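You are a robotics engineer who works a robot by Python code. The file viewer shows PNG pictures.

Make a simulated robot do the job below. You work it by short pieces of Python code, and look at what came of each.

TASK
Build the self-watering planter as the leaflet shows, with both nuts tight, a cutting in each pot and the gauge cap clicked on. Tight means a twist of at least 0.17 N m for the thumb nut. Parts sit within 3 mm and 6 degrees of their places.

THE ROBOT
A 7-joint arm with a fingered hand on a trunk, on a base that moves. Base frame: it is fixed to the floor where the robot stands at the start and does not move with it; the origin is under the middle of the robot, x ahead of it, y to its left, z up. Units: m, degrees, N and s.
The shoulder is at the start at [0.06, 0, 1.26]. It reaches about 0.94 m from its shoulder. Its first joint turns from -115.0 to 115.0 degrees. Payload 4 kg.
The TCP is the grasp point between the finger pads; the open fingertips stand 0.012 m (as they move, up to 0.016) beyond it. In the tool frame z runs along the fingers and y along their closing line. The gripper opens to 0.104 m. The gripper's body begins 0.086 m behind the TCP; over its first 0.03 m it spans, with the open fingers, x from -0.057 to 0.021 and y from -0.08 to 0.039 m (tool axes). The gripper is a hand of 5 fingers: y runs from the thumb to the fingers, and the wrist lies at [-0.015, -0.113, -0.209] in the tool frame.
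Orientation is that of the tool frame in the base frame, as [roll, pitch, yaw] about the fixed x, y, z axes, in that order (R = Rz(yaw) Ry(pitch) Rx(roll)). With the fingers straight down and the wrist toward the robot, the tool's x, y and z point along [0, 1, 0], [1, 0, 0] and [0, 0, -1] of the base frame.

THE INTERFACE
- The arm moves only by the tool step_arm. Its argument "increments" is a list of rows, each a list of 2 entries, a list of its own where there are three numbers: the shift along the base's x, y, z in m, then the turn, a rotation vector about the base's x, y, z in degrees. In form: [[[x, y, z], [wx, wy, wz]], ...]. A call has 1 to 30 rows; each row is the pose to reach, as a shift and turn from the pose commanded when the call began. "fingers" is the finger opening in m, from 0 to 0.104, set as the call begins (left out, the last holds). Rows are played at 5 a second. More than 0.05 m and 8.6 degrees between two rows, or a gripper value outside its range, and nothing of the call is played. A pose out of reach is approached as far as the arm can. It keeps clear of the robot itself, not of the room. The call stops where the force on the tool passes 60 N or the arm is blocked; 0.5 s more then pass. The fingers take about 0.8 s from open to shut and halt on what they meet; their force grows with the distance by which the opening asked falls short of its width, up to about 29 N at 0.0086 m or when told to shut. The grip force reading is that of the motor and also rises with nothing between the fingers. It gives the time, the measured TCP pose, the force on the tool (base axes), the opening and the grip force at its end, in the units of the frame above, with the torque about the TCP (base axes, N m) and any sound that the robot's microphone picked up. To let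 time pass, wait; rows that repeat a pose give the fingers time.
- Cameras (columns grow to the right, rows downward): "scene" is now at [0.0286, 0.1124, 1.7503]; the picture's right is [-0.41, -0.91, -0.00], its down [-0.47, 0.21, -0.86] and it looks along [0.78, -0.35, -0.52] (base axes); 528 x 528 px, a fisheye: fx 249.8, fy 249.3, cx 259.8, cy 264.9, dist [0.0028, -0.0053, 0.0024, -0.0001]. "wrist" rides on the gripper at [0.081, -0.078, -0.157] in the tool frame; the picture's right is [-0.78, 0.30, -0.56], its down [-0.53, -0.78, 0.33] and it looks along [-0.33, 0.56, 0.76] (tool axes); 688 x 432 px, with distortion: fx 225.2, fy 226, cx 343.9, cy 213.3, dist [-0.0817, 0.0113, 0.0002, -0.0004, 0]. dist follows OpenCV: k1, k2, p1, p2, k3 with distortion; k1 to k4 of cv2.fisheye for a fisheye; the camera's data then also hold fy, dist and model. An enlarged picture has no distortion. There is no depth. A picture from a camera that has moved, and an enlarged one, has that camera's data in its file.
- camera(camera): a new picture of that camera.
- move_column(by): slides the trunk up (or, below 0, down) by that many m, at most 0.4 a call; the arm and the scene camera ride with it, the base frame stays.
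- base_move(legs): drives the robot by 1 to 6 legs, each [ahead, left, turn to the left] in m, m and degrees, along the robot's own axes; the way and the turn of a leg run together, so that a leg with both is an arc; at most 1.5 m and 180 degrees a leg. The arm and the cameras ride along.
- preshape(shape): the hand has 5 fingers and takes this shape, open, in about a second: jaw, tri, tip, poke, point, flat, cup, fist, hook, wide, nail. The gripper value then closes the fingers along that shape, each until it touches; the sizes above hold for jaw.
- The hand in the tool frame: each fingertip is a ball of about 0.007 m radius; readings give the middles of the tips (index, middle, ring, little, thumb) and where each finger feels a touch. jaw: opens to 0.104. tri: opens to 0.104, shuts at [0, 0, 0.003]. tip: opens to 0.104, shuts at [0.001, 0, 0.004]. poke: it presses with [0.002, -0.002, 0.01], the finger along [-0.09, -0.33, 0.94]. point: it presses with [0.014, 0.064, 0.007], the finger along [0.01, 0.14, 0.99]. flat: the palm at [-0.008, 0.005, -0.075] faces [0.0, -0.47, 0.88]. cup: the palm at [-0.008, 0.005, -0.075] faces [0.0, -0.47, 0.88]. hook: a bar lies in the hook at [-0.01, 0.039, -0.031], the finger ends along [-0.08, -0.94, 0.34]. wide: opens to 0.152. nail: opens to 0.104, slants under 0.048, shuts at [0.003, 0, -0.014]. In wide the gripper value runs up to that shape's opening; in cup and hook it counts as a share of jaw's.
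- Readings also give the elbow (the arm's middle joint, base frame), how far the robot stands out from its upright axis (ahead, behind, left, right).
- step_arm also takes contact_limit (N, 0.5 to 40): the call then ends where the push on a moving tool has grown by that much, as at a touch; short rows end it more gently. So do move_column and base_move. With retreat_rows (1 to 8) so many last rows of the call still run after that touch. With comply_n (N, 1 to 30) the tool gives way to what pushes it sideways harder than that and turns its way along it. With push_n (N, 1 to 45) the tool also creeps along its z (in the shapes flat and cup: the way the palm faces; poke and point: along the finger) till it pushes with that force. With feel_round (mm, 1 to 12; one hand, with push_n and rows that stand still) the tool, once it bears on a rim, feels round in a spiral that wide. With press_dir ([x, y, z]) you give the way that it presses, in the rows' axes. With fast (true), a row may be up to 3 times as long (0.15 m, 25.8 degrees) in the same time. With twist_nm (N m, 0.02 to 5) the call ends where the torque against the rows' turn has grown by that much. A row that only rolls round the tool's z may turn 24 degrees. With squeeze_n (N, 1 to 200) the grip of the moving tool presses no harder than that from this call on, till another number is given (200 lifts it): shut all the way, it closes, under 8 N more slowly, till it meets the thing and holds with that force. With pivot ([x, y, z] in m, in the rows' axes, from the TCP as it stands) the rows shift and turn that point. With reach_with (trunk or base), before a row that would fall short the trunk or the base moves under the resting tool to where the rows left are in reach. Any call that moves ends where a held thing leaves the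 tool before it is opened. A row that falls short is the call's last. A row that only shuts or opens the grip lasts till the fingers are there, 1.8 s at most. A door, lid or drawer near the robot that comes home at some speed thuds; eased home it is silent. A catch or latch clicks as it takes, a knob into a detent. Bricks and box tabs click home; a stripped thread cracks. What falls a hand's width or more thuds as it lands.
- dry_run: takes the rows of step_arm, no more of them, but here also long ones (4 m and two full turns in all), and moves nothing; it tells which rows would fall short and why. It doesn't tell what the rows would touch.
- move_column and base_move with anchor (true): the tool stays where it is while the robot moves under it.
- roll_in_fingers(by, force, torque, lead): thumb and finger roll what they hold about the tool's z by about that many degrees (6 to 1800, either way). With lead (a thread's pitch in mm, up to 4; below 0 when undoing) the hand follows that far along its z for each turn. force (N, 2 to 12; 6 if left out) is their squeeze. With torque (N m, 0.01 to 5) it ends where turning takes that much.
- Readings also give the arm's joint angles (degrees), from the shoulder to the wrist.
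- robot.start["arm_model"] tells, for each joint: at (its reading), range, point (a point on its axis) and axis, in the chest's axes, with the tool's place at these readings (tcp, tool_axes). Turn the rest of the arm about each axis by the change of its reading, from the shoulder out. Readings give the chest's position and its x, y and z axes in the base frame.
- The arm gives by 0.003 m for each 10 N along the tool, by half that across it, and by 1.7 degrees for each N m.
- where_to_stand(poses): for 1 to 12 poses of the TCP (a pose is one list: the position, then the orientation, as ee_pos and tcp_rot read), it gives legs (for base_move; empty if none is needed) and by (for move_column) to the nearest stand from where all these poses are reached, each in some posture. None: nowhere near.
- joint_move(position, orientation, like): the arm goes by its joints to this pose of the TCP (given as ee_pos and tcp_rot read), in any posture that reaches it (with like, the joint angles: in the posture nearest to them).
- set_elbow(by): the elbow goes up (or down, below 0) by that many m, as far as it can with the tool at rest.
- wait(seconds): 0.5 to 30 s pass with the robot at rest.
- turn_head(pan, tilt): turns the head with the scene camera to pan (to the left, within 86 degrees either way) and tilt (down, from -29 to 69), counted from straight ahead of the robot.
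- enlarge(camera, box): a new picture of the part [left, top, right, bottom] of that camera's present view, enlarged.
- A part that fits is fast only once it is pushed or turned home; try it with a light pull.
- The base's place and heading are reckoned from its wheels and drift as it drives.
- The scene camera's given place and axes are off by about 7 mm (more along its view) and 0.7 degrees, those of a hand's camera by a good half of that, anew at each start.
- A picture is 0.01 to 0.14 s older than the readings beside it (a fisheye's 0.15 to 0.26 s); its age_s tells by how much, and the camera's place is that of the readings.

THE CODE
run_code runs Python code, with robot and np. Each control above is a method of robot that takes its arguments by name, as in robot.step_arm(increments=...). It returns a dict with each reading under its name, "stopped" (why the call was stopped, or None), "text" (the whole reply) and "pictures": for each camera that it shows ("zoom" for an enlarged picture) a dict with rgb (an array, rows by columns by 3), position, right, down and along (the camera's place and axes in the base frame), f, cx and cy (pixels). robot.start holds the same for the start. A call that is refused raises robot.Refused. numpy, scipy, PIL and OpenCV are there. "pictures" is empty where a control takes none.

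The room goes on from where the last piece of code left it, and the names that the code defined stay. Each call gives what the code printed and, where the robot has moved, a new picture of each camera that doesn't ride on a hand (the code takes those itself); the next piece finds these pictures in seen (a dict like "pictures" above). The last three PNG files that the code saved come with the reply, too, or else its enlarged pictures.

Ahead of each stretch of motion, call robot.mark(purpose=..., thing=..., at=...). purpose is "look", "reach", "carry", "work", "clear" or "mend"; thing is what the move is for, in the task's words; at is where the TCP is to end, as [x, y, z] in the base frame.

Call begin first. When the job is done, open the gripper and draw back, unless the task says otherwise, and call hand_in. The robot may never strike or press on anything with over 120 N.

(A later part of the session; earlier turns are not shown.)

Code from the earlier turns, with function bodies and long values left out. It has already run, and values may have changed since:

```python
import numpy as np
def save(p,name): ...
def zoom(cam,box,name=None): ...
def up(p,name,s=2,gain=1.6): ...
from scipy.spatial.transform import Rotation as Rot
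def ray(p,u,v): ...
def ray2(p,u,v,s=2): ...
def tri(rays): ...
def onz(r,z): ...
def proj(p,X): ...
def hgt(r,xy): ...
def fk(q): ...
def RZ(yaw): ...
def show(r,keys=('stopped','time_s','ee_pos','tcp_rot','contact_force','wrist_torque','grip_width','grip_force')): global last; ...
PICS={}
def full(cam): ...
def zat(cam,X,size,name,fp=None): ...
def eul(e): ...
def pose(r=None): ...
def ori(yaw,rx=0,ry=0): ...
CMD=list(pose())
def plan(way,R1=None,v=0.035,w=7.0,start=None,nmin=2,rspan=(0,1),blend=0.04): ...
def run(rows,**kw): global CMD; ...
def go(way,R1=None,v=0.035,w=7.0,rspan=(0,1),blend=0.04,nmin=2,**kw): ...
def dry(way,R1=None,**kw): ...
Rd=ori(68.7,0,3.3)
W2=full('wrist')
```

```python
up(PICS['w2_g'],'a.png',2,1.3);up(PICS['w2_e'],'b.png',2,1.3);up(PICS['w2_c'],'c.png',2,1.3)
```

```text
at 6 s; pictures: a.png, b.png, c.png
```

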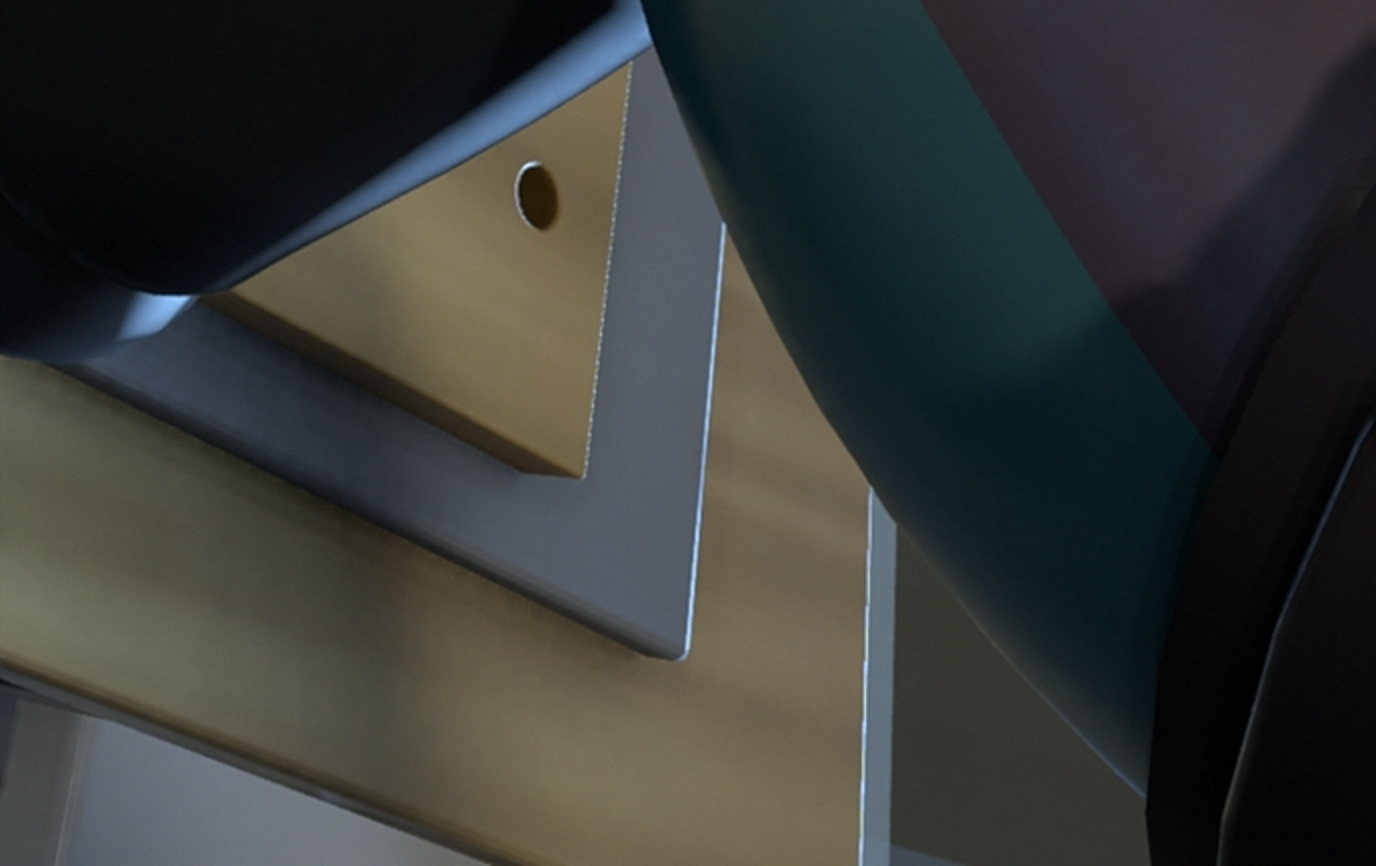

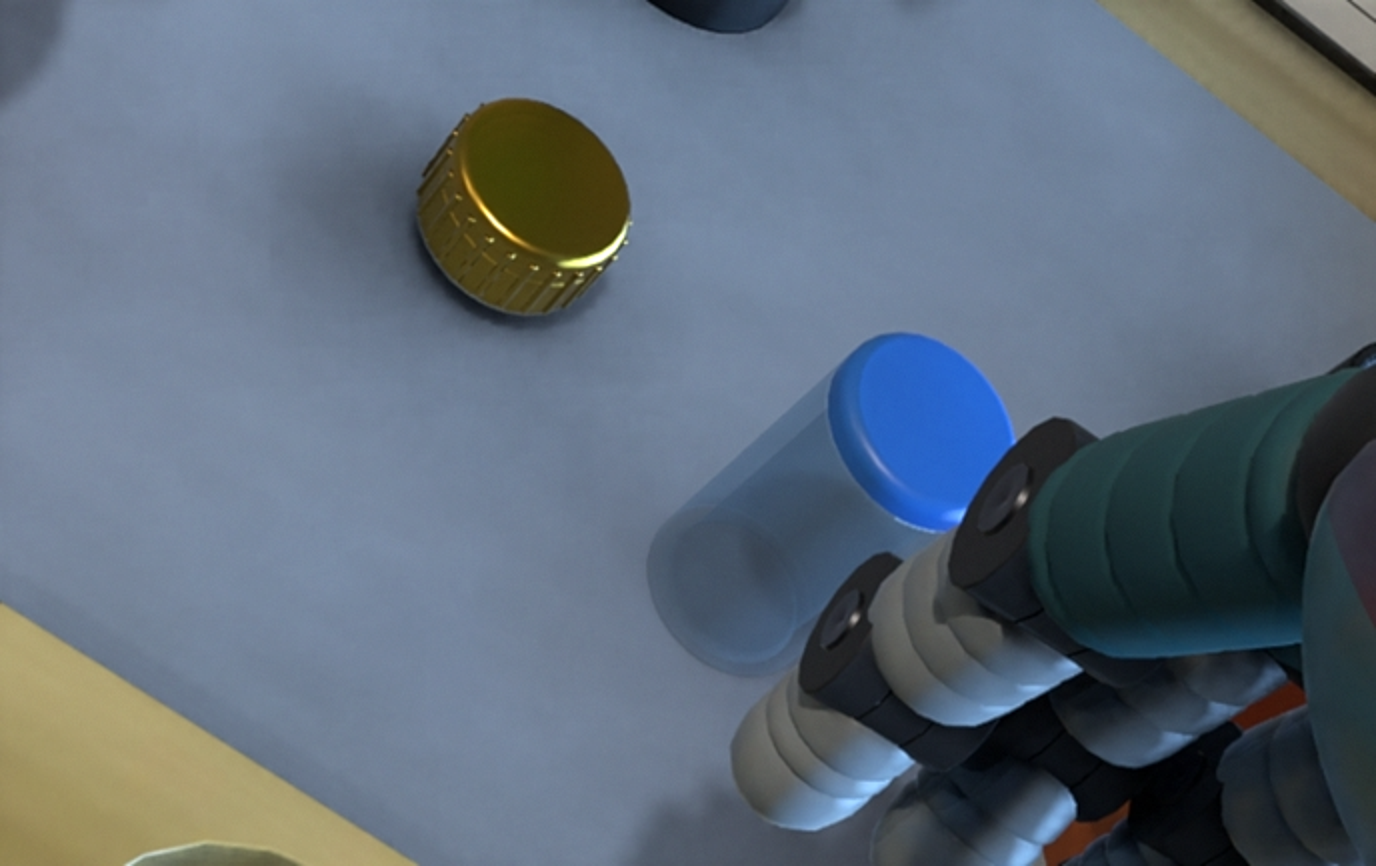

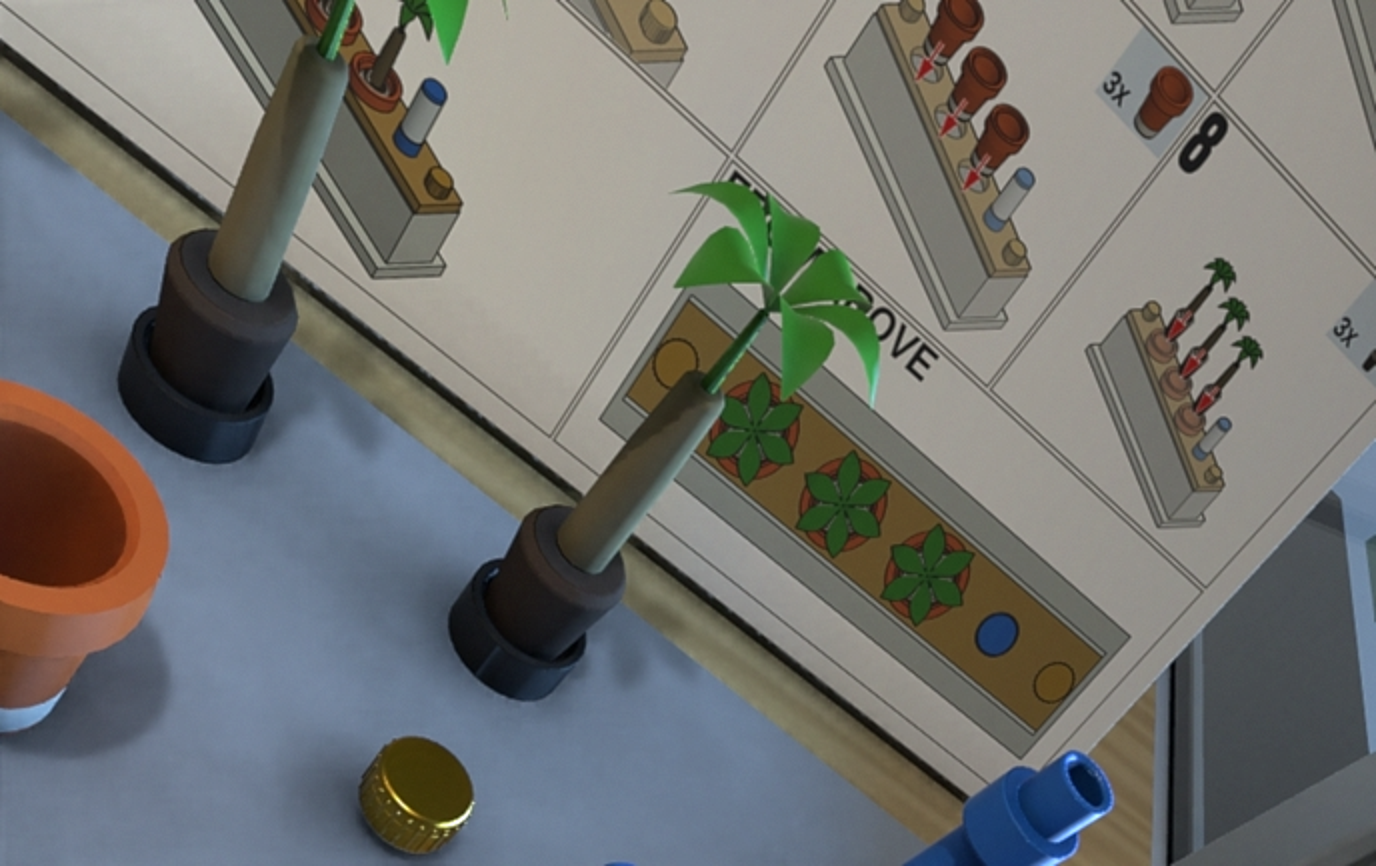

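```python
from scipy.optimize import least_squares
for n in ['A','B','C','T','T2','Cu','WA','WB']: PICS[n]['t']=0.0
OBS=[]
def ob(pic,**k):
    for n,(u,v) in k.items(): OBS.append((pic,n,(u+.5)/2-.5,(v+.5)/2-.5))
ob('A',deck_fl=(587,565),deck_nl=(619,790),holeL=(658,673),mat_nl=(98,918),nut2=(993,241),pot1=(367,253),pot2=(694,283),nut1=(241,772),bat_f=(445,610))
ob('C',deck_fr=(880,490),deck_nr=(939,628),holeR=(874,556),gh=(749,557),mat_nr=(1027,668),deck_fl=(60,498),deck_nl=(80,640),holeL=(104,565))
ob('B',deck_fr=(838,824),deck_nr=(927,1025),holeR=(831,921),gh=(648,923),cap=(219,545),tube=(431,206))
ob('WA',mat_nl=(308,215),deck_fl=(665,391),deck_nl=(570,439),holeL=(640,442),nut1=(430,246),nut2=(947,561),pot1=(728,200),pot2=(836,378),mat_fl=(745,83))
ob('T',studRb=(632,449),tr_nr=(642,588),tr_fr=(724,346),fl_nr=(664,802),fl_fr=(779,434),studR=(627,408))
ob('WB',studRb=(813,440),tr_nr=(710,462),tr_fr=(942,510),fl_nr=(614,680),fl_fr=(940,719),studR=(825,377))
ob('T2',studL=(335,345),studLb=(349,384),tr_nl=(234,490),tr_fl=(377,274),fl_nl=(236,686))
ob('s1_L',studL=(561,499),studLb=(578,541),tr_nl=(445,666),tr_fl=(610,411),fl_nl=(449,887))
ob('s1_R',studR=(544,508),studRb=(549,555),tr_nr=(564,720),tr_fr=(650,428),fl_nr=(585,963),fl_fr=(706,518))
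ob('s1_a',deck_fl=(597,379),deck_nl=(646,628),holeL=(679,498),mat_nl=(88,767),nut1=(238,606),bat_f=(445,424))
ob('s1_b',deck_fr=(802,569),deck_nr=(917,793),holeR=(805,677),gh=(612,680),cap=(137,271),mat_nr=(1052,857))
ob('w1_a',mat_nl=(280,197),deck_fl=(853,478),deck_nl=(704,564),holeL=(815,564),nut1=(479,251),pot1=(953,174),pot2=(1119,451),bat_f=(735,404),mat_fl=(973,0))
ob('w2_a',deck_fl=(797,379),deck_nl=(633,517),holeL=(772,473),nut1=(256,274),nut2=(1265,444),pot1=(791,73),pot2=(1035,281),bat_f=(682,343))
ob('w2_g',holeR=(537,196),deck_nr=(586,478),mat_nr=(688,657))
ob('w2_e',nut2=(546,181),cap=(931,425))
ob('w2_c',tube=(1085,782))
FT=[('w2_b',np.array([0.0062,0.0458,0.0039]),(864,80)),('w2_b',np.array([-0.0099,0.0459,0.003]),(948,136)),('w2_b',np.array([-0.0267,0.0466,0.0012]),(1040,178))]
CAL={'wrist':np.zeros(6),'scene':np.zeros(6)};VC={};SH=np.zeros(3)
def campose(p,cal=None,vc=None,sh=None):
    cal=CAL[p['cam']] if cal is None else cal
    R=np.array([p['right'],p['down'],p['along']]).T;U,_,V=np.linalg.svd(R);R=U@V
    o=p['position']+R@cal[3:];R=R@Rot.from_rotvec(cal[:3]).as_matrix()
    vc=VC.get((p['cam'],p.get('t'))) if vc is None else vc
    if vc is not None: o=o+vc[3:];R=Rot.from_rotvec(vc[:3]).as_matrix()@R
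    if p.get('t')==0.0:
        sh=SH if sh is None else sh
        Rz=Rot.from_rotvec([0,0,sh[2]]).as_matrix();o=Rz@o+[sh[0],sh[1],0];R=Rz@R
    return o,R
def cor(p,**k):
    o,R=campose(p,**k);q=dict(p);q['position']=o;q['right'],q['down'],q['along']=R.T;return q
def cr(name,u,v): return ray2(cor(PICS[name]),u,v)
PW={};EXTRA=[]
def bundle(verbose=True):
    global SH
    names=sorted({o[1] for o in OBS});views=sorted({(PICS[o[0]]['cam'],PICS[o[0]]['t']) for o in OBS})
    names=[n for n in names if len({(PICS[o[0]]['cam'],PICS[o[0]]['t']) for o in OBS if o[1]==n})>1]
    obs=[o for o in OBS if o[1] in names]
    X0=[PW[n] if n in PW else tri([ray(PICS[o[0]],o[2],o[3]) for o in obs if o[1]==n])[0] for n in names]
    nv=len(views)
    def unpack(x): return {'wrist':x[:6],'scene':x[6:12]},x[12:15],dict(zip(views,x[15:15+6*nv].reshape(-1,6))),dict(zip(names,x[15+6*nv:].reshape(-1,3)))
    def res(x):
        cal,sh,vc,X=unpack(x);out=[];cp={}
        for pic in {o[0] for o in obs}|{f[0] for f in FT}:
            p=PICS[pic];cp[pic]=campose(p,cal[p['cam']],vc.get((p['cam'],p['t']),np.zeros(6)),sh)
        for pic,n,u,v in obs:
            p=PICS[pic];o,R=cp[pic];c=R.T@(X[n]-o)
            s=np.hypot(0.7,0.00015*p['f']/c[2])
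            out+=[(p['cx']+p['f']*c[0]/c[2]-u)/s,(p['cy']+p['f']*c[1]/c[2]-v)/s]
        for pic,xt,(u,v) in FT:
            p=PICS[pic];o,R=campose(p,cal['wrist'],np.zeros(6),sh);Xw=p['tcp'][0]+eul(p['tcp'][1]).apply(xt);c=R.T@(Xw-o);s=0.001*p['f']/c[2]
            out+=[(p['cx']+p['f']*c[0]/c[2]-u/2)/s,(p['cy']+p['f']*c[1]/c[2]-v/2)/s]
        out+=list(cal['wrist']/([.005]*3+[.003]*3))+list(cal['scene']/([.009]*3+[.005,.005,.008]))+list(sh/[.003,.003,.004])
        for k in views: out+=list(vc[k]/([.0007]*3+[.0003]*3))
        for f in EXTRA: out+=list(f(X))
        return np.array(out)
    x0=np.r_[CAL['wrist'],CAL['scene'],SH,np.concatenate([VC.get(k,np.zeros(6)) for k in views]),np.ravel(X0)]
    s=least_squares(res,x0,loss='soft_l1',f_scale=2.0,x_scale=0.001)
    cal,SH,vc,X=unpack(s.x);CAL.update(cal);VC.update(vc);PW.update(X)
    cov=np.linalg.inv(s.jac.T@s.jac);sd=np.sqrt(np.diag(cov));rr=s.fun[:2*len(obs)].reshape(-1,2)
    print('rms',np.sqrt((rr**2).mean()),'bad',[(o[0],o[1],np.round(r,1)) for o,r in zip(obs,rr) if np.abs(r).max()>2.2])
    print('ft',s.fun[2*len(obs):2*len(obs)+2*len(FT)])
    print('wrist',np.degrees(cal['wrist'][:3]),cal['wrist'][3:]*1e3,'sd',np.degrees(sd[:3]),sd[3:6]*1e3)
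    print('scene',np.degrees(cal['scene'][:3]),cal['scene'][3:]*1e3,'shift',SH)
    if verbose:
        for n,e in zip(names,sd[15+6*nv:].reshape(-1,3)):
            if verbose is True or n in verbose: print(n,X[n],np.round(e*1e3,1))
def lev(X):
    z=[X[n][2] for n in('tr_nl','tr_fl','tr_nr','tr_fr','studLb','studRb')];m=[X[n][2] for n in('mat_nl','mat_nr','mat_fl')]
    return list((np.array(z)-np.mean(z))/.0003)+list((np.array(m)-np.mean(m))/.0003)+[(X['studL'][2]-X['studR'][2])/.0002,(X['fl_nl'][2]-X['fl_nr'][2])/.0003,(np.linalg.norm(X['studL']-X['studR'])-np.linalg.norm(X['holeL']-X['holeR']))/.0002]+list((X['studL']-X['studLb'])[:2]/.0003)+list((X['studR']-X['studRb'])[:2]/.0003)
EXTRA=[lev]
bundle()
d=PW['holeL']-PW['holeR'];print(np.linalg.norm(d),np.degrees(np.arctan2(d[1],d[0])),np.degrees(np.arcsin(d[2]/np.linalg.norm(d))),np.linalg.norm(PW['deck_fl']-PW['deck_nl']))
```

```text
rms 0.4883819134381624 bad []
ft [ 0.5129  0.0232  0.3007 -0.5698 -0.5136  0.3173]
wrist [0.0205 0.0327 0.2047] [ 0.4367 -1.7797 -2.8174] sd [0.1361 0.1195 0.179 ] [0.747  0.7474 2.7193]
scene [ 0.1392 -0.2684  0.2658] [ 2.1565  1.0224 17.4444] shift [ 0.0007  0.0009 -0.0013]
bat_f [ 0.5541 -0.2179  0.7732] [1.8 1.7 2.3]
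cap [ 0.5381 -0.4395  0.8137] [1.7 2.  2.7]
deck_fl [ 0.5401 -0.2505  0.7915] [1.7 1.7 2.3]
deck_fr [ 0.4141 -0.5646  0.7754] [1.9 3.6 5. ]
deck_nl [ 0.4877 -0.2289  0.7904] [1.7 1.6 2.2]
deck_nr [ 0.3613 -0.5421  0.7761] [1.1 1.7 2.4]
fl_fr [ 0.6414 -0.0366  0.7716] [2.5 2.1 2.6]
fl_nl [0.768  0.2992 0.7714] [3.7 3.1 2.6]
fl_nr [0.5653 0.0183 0.7714] [2.5 2.  2.6]
gh [ 0.4126 -0.493   0.7784] [1.9 3.3 5. ]
holeL [ 0.5086 -0.2522  0.7912] [1.7 1.6 2.3]
holeR [ 0.3931 -0.54    0.7767] [1.1 1.8 2.4]
mat_fl [ 0.7924 -0.215   0.765 ] [3.1 2.4 2.4]
mat_nl [ 0.5241 -0.1066  0.765 ] [2.1 1.8 2.3]
mat_nr [ 0.3393 -0.5676  0.765 ] [1.1 1.8 2.3]
nut1 [ 0.5327 -0.1489  0.7829] [1.9 1.7 2.2]
nut2 [ 0.5821 -0.4051  0.7813] [1.9 1.9 2.8]
pot1 [ 0.6256 -0.2309  0.8196] [1.9 1.9 2.3]
pot2 [ 0.5826 -0.3055  0.8189] [1.8 1.8 2.4]
studL [0.797  0.2576 0.8473] [3.6 3.  2.5]
studLb [0.7972 0.2576 0.8308] [3.6 3.1 2.5]
studR [0.6155 0.0057 0.8473] [2.5 2.1 2.5]
studRb [0.6154 0.0057 0.8308] [2.5 2.1 2.5]
tr_fl [0.8286 0.2491 0.8307] [3.7 3.1 2.5]
tr_fr [ 0.6321 -0.023   0.8305] [2.4 2.1 2.5]
tr_nl [0.7783 0.2858 0.8307] [3.7 3.1 2.5]
tr_nr [0.5821 0.0135 0.8305] [2.5 2.1 2.5]
tube [ 0.5876 -0.5507  0.8527] [1.7 2.3 2.5]
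0.3104617757156074 68.14544766646354 2.6715587353126873 0.05672530049887281
at 6 s; pictures: none, as the robot has not moved
```

```python
Rd=ori(68.2,0,2.6)
robot.mark(purpose='reach',thing='deck',at=[.4505,-.3975,.7845])
go([[.4505,-.3975,.818],[.4505,-.3975,.7850]],Rd,v=0.016,blend=0.02)
W3=full('wrist')
up(zat('wrist',[.451,-.396,.785],0.12,'w3_b',W3),'a.png',2,1.3)
up(zat('wrist',[.51,-.25,.79],0.10,'w3_a',W3),'b.png',2,1.3)
up(zat('wrist',[.38,-.545,.777],0.10,'w3_g',W3),'c.png',2,1.3)
```

```text
time_s: 7.7
ee_pos: [0.4504, -0.396, 0.7837]
tcp_rot: [-179.9, -2.9, 68.1]
contact_force: [-0.4, -0.4, -0.2]
wrist_torque: [0.01, 0.02, -0.01]
grip_width: 0.0786
grip_force: 0.2
shape: jaw
fingertips: [[0.0062, 0.0458, 0.0039], [-0.0099, 0.0459, 0.003], [-0.0267, 0.0466, 0.0012], [-0.0432, 0.0482, -0.0139], [0.0, -0.0471, 0.0035]]
joint angles: [78.3, 66.2, 14.5, 99.4, -69.7, -18.2, 20.0]
elbow: [0.2369, -0.3119, 1.3192]
joints allow a turn about the tool's z of: [0.0, 0.0]
trunk travel left (down, up): [-0.76, 0.23]
robot x, y, heading: [0.1083, 0.0011, -0.1]
stands out: [0.408, 0.276, 0.276, 0.467]
chest position: [0.1103, -0.0011, 1.1799]
chest axes: [[1.0, -0.0011, -0.0007], [0.0011, 1.0, 0.0012], [0.0006, -0.0012, 1.0]]
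head pan, tilt: [-23.9, 31.1]
cmd-meas [ 0.1 -1.5  1.3] [-0.3156  0.0189  0.0952]
at 8 s; pictures: scene, a.png, b.png, c.png
```

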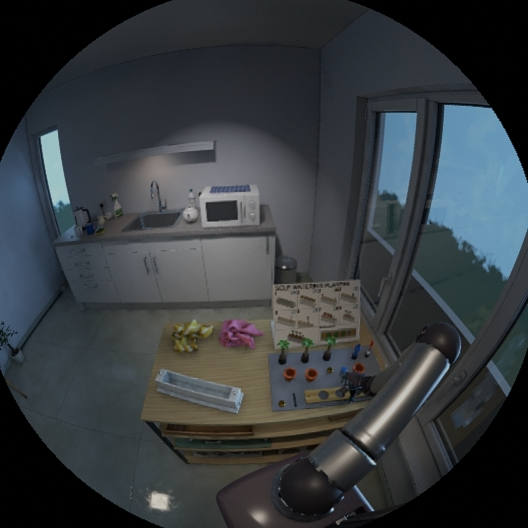

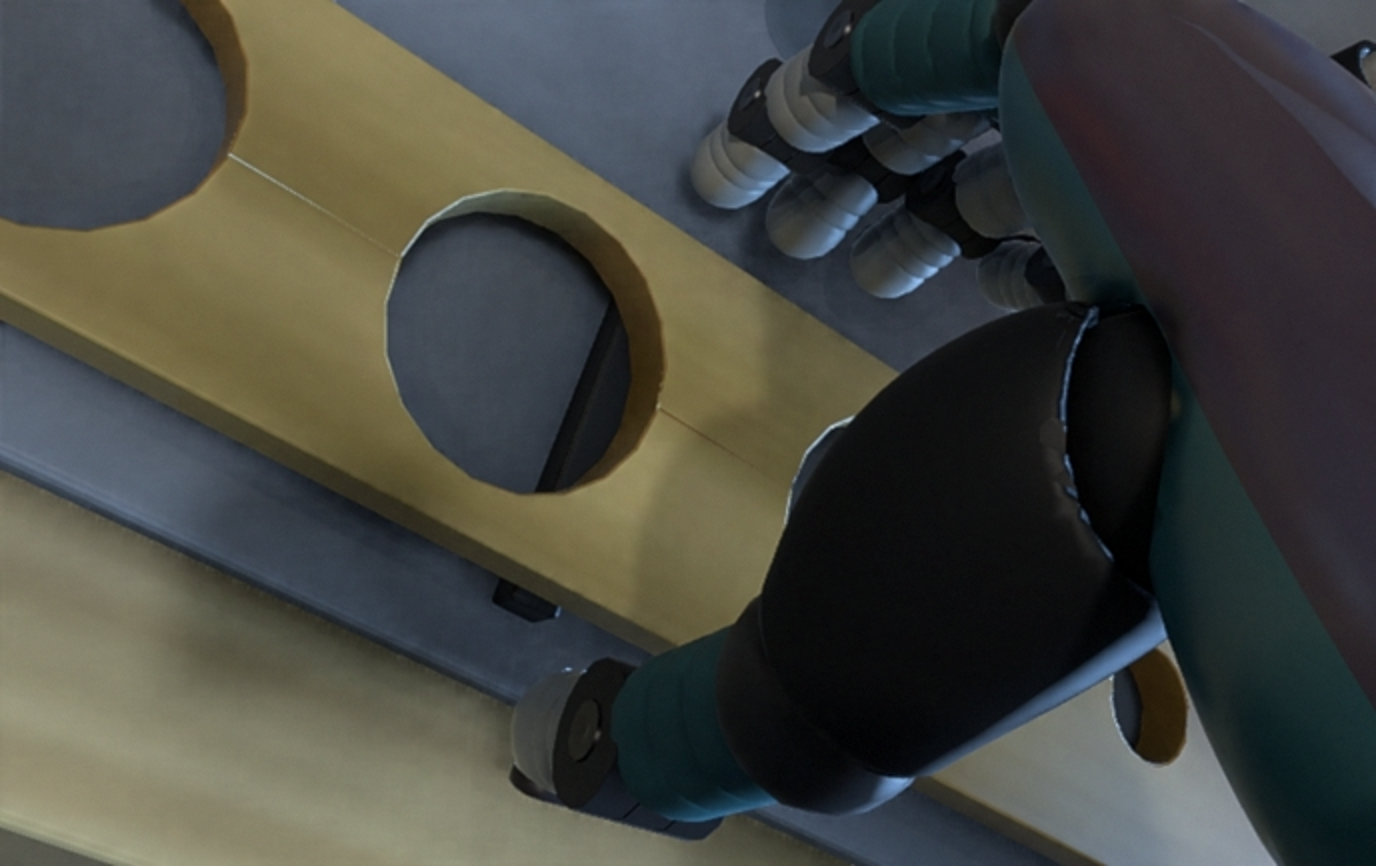

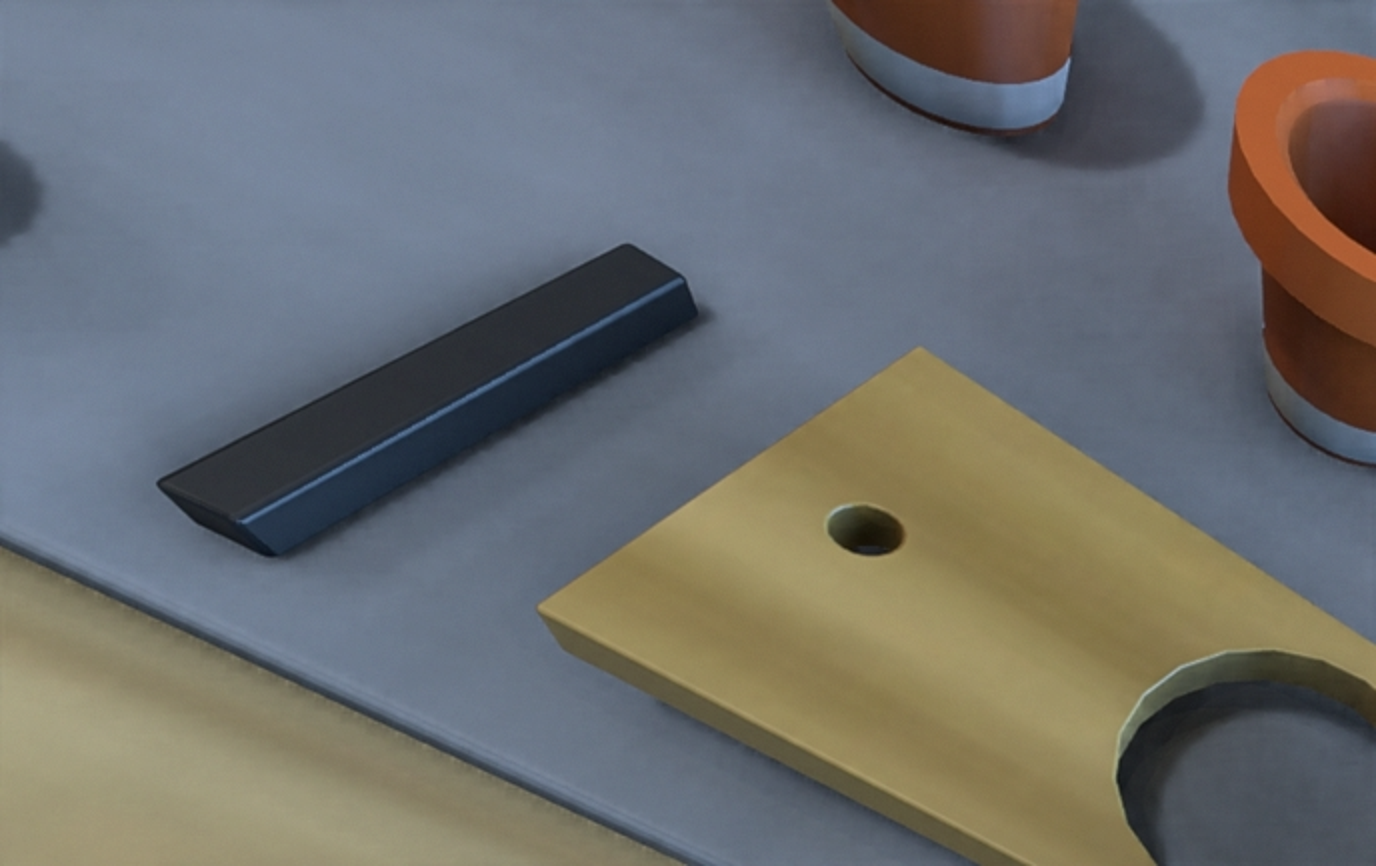

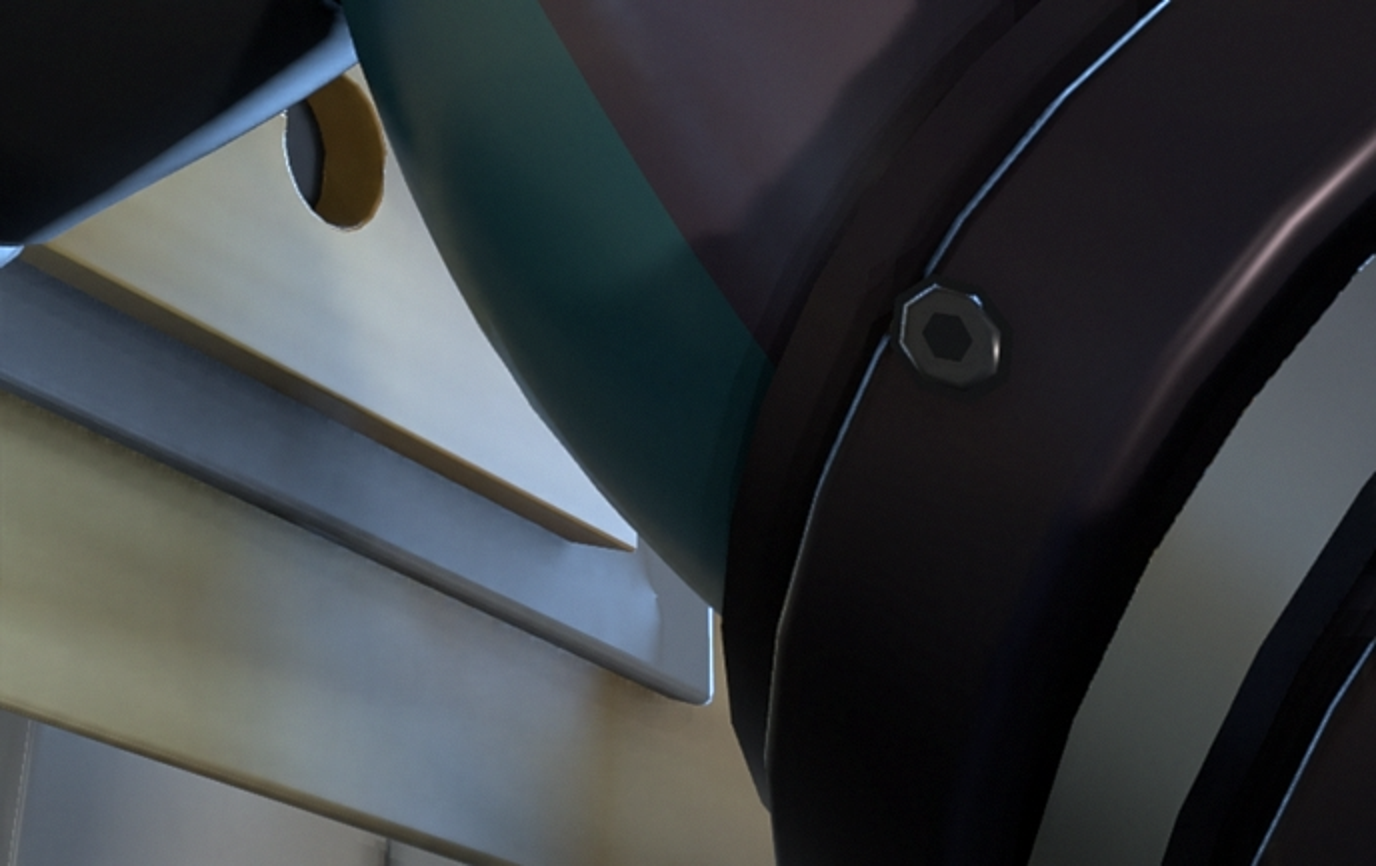

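```python
ob('w3_a',deck_fl=(920,347),deck_nl=(537,607),holeL=(866,530),bat_f=(685,278))
ob('w3_g',deck_nr=(637,550),mat_nr=(712,702),gh=(335,149))
ob('w2_b',s1r=(284,98),s2l=(425,181),s2r=(646,310))
ob('w3_b',s1r=(229,154),s2l=(402,257),s2r=(657,406))
bundle(['deck_fl','deck_nl','deck_nr','holeL','holeR','gh','s1r','s2l','s2r','mat_nr','studL','studR'])
p,R=pose()
for n in ['deck_fl','deck_nl','deck_nr','holeL','holeR','gh','s1r','s2l','s2r']: print(n,R.inv().apply(PW[n]-p)*1000)
```

```text
rms 0.4940979316502188 bad []
ft [ 0.5646  0.0474  0.3308 -0.5677 -0.5085  0.3006]
wrist [-0.0633  0.0236  0.2056] [ 0.4121 -2.1246 -3.1864] sd [0.1271 0.1082 0.1724] [0.72   0.7211 2.7563]
scene [ 0.0853 -0.2163  0.2869] [ 1.5536  0.0072 17.2274] shift [ 0.0007  0.0011 -0.0014]
deck_fl [ 0.5398 -0.2505  0.7914] [1.7 1.7 2.2]
deck_nl [ 0.4872 -0.2288  0.7905] [1.6 1.6 2.2]
deck_nr [ 0.3607 -0.5425  0.7756] [1.  1.6 2.3]
gh [ 0.4115 -0.4923  0.779 ] [1.1 1.7 2.3]
holeL [ 0.5084 -0.2523  0.7906] [1.6 1.6 2.2]
holeR [ 0.3925 -0.5403  0.7764] [1.  1.7 2.4]
mat_nr [ 0.3385 -0.5678  0.7648] [1.  1.7 2.3]
s1r [ 0.4798 -0.3281  0.7836] [3.6 2.  8.1]
s2l [ 0.4672 -0.3503  0.7897] [2.3 2.1 5.4]
s2r [ 0.4524 -0.3917  0.7843] [1.5 2.2 3.9]
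studL [0.7976 0.2577 0.8468] [3.5 2.9 2.4]
studR [0.6157 0.0058 0.8469] [2.4 2.1 2.4]
deck_fl [168.5275  28.7143   0.8143]
deck_nl [168.9998 -28.1794   1.8136]
deck_nr [-169.5953  -28.6198   -0.4633]
holeL [155.1006   0.2719   0.9437]
holeR [-155.6253    0.0662   -0.5741]
gh [-103.9867   -0.1591   -0.5934]
s1r [73.9225  1.9894  3.829 ]
s2l [48.9329 -1.4448 -3.557 ]
s2r [ 4.755   0.2926 -0.3489]
at 8 s; pictures: none, as the robot has not moved
```

```python
Z=[[0,0,0],[0,0,0]]
robot.mark(purpose='reach',thing='deck',at=[.4505,-.3975,.7845])
run([Z],fingers=0.0,squeeze_n=18)
W4=full('wrist');up(W4,'a.png',2,1.3)
up(zat('wrist',[.451,-.396,.785],0.12,'w4_b',W4),'b.png',2,1.3)
```

```text
time_s: 9.5
ee_pos: [0.4502, -0.3958, 0.7834]
tcp_rot: [-179.8, -2.9, 68.1]
contact_force: [0.3, 0.3, 0.4]
mean force: [0.15, 0.12, -0.13]
wrist_torque: [0.03, -0.02, -0.01]
grip_width: 0.0504
grip_force: 18.1
shape: jaw
fingertips: [[0.0058, 0.0309, 0.004], [-0.0106, 0.0321, 0.0042], [-0.0284, 0.0304, 0.0004], [-0.0434, 0.0279, -0.0115], [0.0016, -0.0362, 0.0033]]
touch: [[0.0055, 0.0266, 0.0044], [-0.0104, 0.027, 0.0034], [-0.0276, 0.0264, -0.0003], -, [0.0003, -0.0305, 0.0031]]
joint angles: [78.2, 66.2, 14.4, 99.4, -69.6, -18.2, 19.9]
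elbow: [0.2369, -0.3119, 1.3192]
joints allow a turn about the tool's z of: [0.0, 0.0]
trunk travel left (down, up): [-0.76, 0.23]
robot x, y, heading: [0.1083, 0.0011, -0.1]
stands out: [0.401, 0.276, 0.276, 0.467]
chest position: [0.1104, -0.0011, 1.1799]
chest axes: [[1.0, -0.001, -0.0007], [0.001, 1.0, 0.0012], [0.0007, -0.0012, 1.0]]
head pan, tilt: [-23.9, 31.1]
cmd-meas [ 0.3 -1.7  1.6] [-0.3528 -0.0738  0.0904]
at 10 s; pictures: scene, a.png, b.png
```

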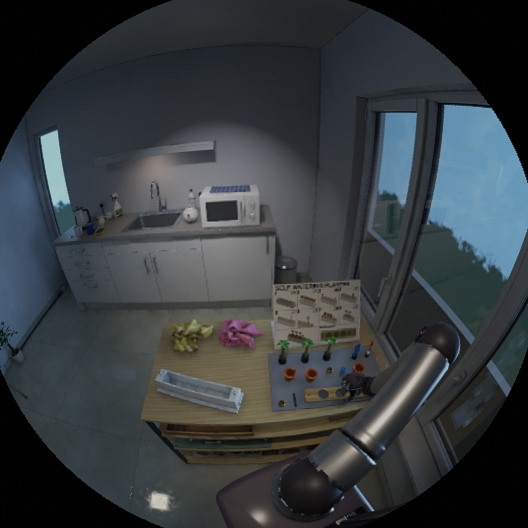

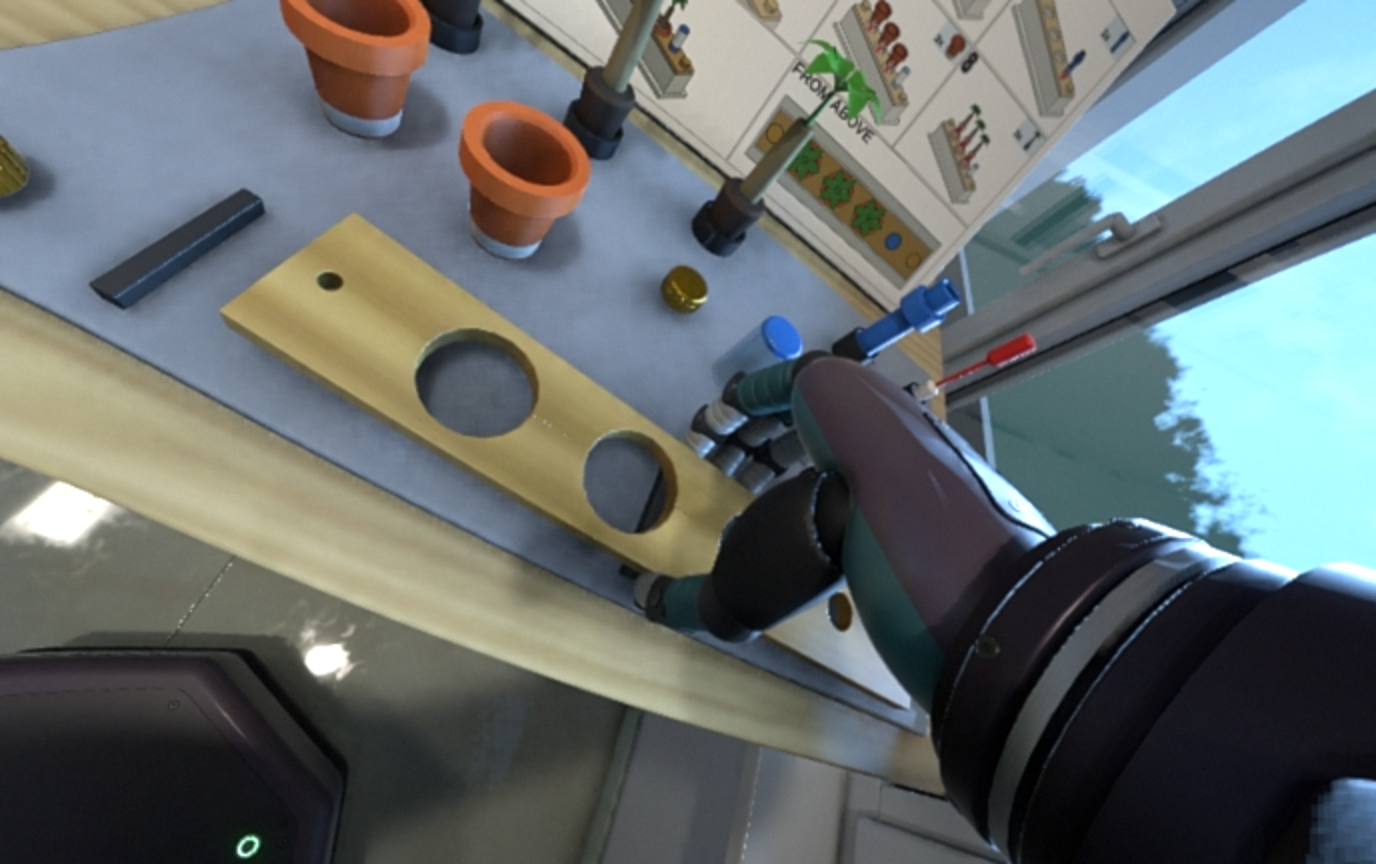

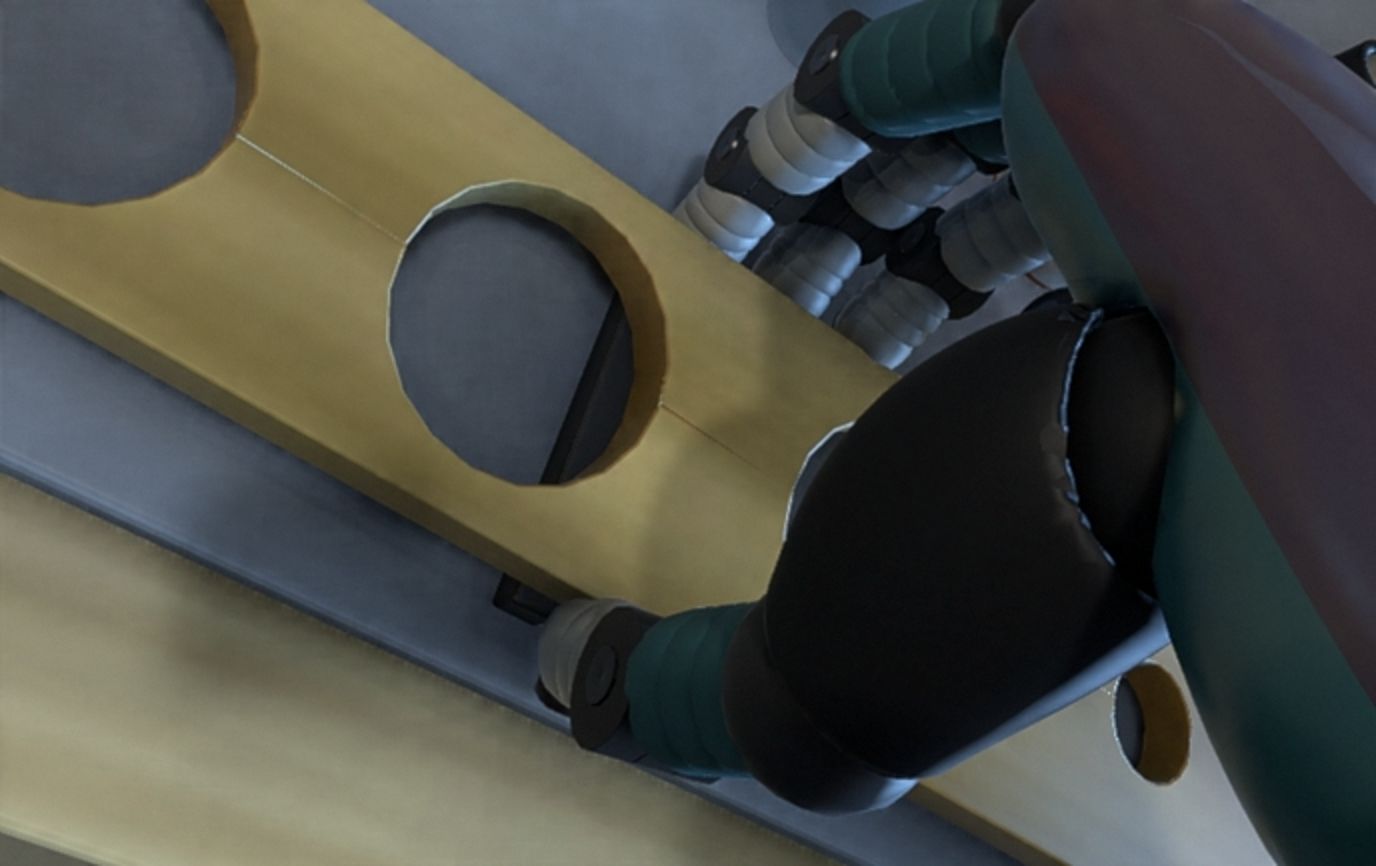

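```python
zat('wrist',[.585,-.55,.81],0.13,'w4_tube',W4);zat('wrist',[.565,-.61,.83],0.13,'w4_float',W4);zat('wrist',[.58,-.305,.80],0.10,'w4_pot2',W4);zat('wrist',[.65,-.435,.83],0.16,'w4_cut3',W4);zat('wrist',[.56,-.42,.79],0.10,'w4_cap',W4)
zat('wrist',[.51,-.25,.79],0.10,'w4_a',W4);zat('wrist',[.38,-.545,.777],0.10,'w4_g',W4)
mid=(PW['studL']+PW['studR'])/2;d=PW['studL']-PW['studR'];ty=np.degrees(np.arctan2(d[1],d[0]));print(mid,ty)
Rt=ori(ty-1.7)
tgt=[mid[0]+.0015,mid[1]-.001,.875]
robot.mark(purpose='carry',thing='deck',at=tgt)
go([[.4505,-.3975,.895],[tgt[0]-.02,tgt[1]-.04,.895],tgt],Rt,v=0.034,rspan=(0.12,0.9),blend=0.07)
W5=full('wrist');up(W5,'a.png',2,1.3)
up(zat('wrist',PW['studL']+[0,0,.01],0.10,'w5_L',W5),'b.png',2,1.3)
up(zat('wrist',PW['studR']+[0,0,.01],0.12,'w5_R',W5),'c.png',2,1.3)
```

```text
[0.7066 0.1318 0.8469] 54.16280367078718
time_s: 15.7
ee_pos: [0.7083, 0.1319, 0.8738]
tcp_rot: [179.7, 0.0, 52.4]
contact_force: [-0.6, 1.4, -0.2]
wrist_torque: [-0.01, -0.01, -0.01]
grip_width: 0.049
grip_force: 18.6
shape: jaw
fingertips: [[0.0058, 0.0309, 0.004], [-0.0106, 0.0321, 0.0042], [-0.0264, 0.0319, 0.0002], [-0.0434, 0.0279, -0.0115], [-0.0003, -0.0362, 0.003]]
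touch: [[0.0058, 0.0271, 0.0038], [-0.0105, 0.0269, 0.0042], [-0.0268, 0.0273, 0.0006], -, [0.0008, -0.031, 0.0033]]
joint angles: [-62.5, 76.6, -59.1, 92.2, 53.5, 24.8, 32.9]
elbow: [0.3269, 0.3023, 1.2619]
joints allow a turn about the tool's z of: [130.0, -240.0]
trunk travel left (down, up): [-0.76, 0.23]
robot x, y, heading: [0.1083, 0.0011, -0.1]
stands out: [0.65, 0.276, 0.383, 0.276]
chest position: [0.1108, 0.0014, 1.1803]
chest axes: [[1.0, -0.0011, -0.0015], [0.001, 1.0, -0.0019], [0.0015, 0.0019, 1.0]]
head pan, tilt: [-23.9, 31.1]
cmd-meas [-0.17   -1.1431  1.2   ] [0.1829 0.2378 0.0628]
at 16 s; pictures: scene, a.png, b.png, c.png
```

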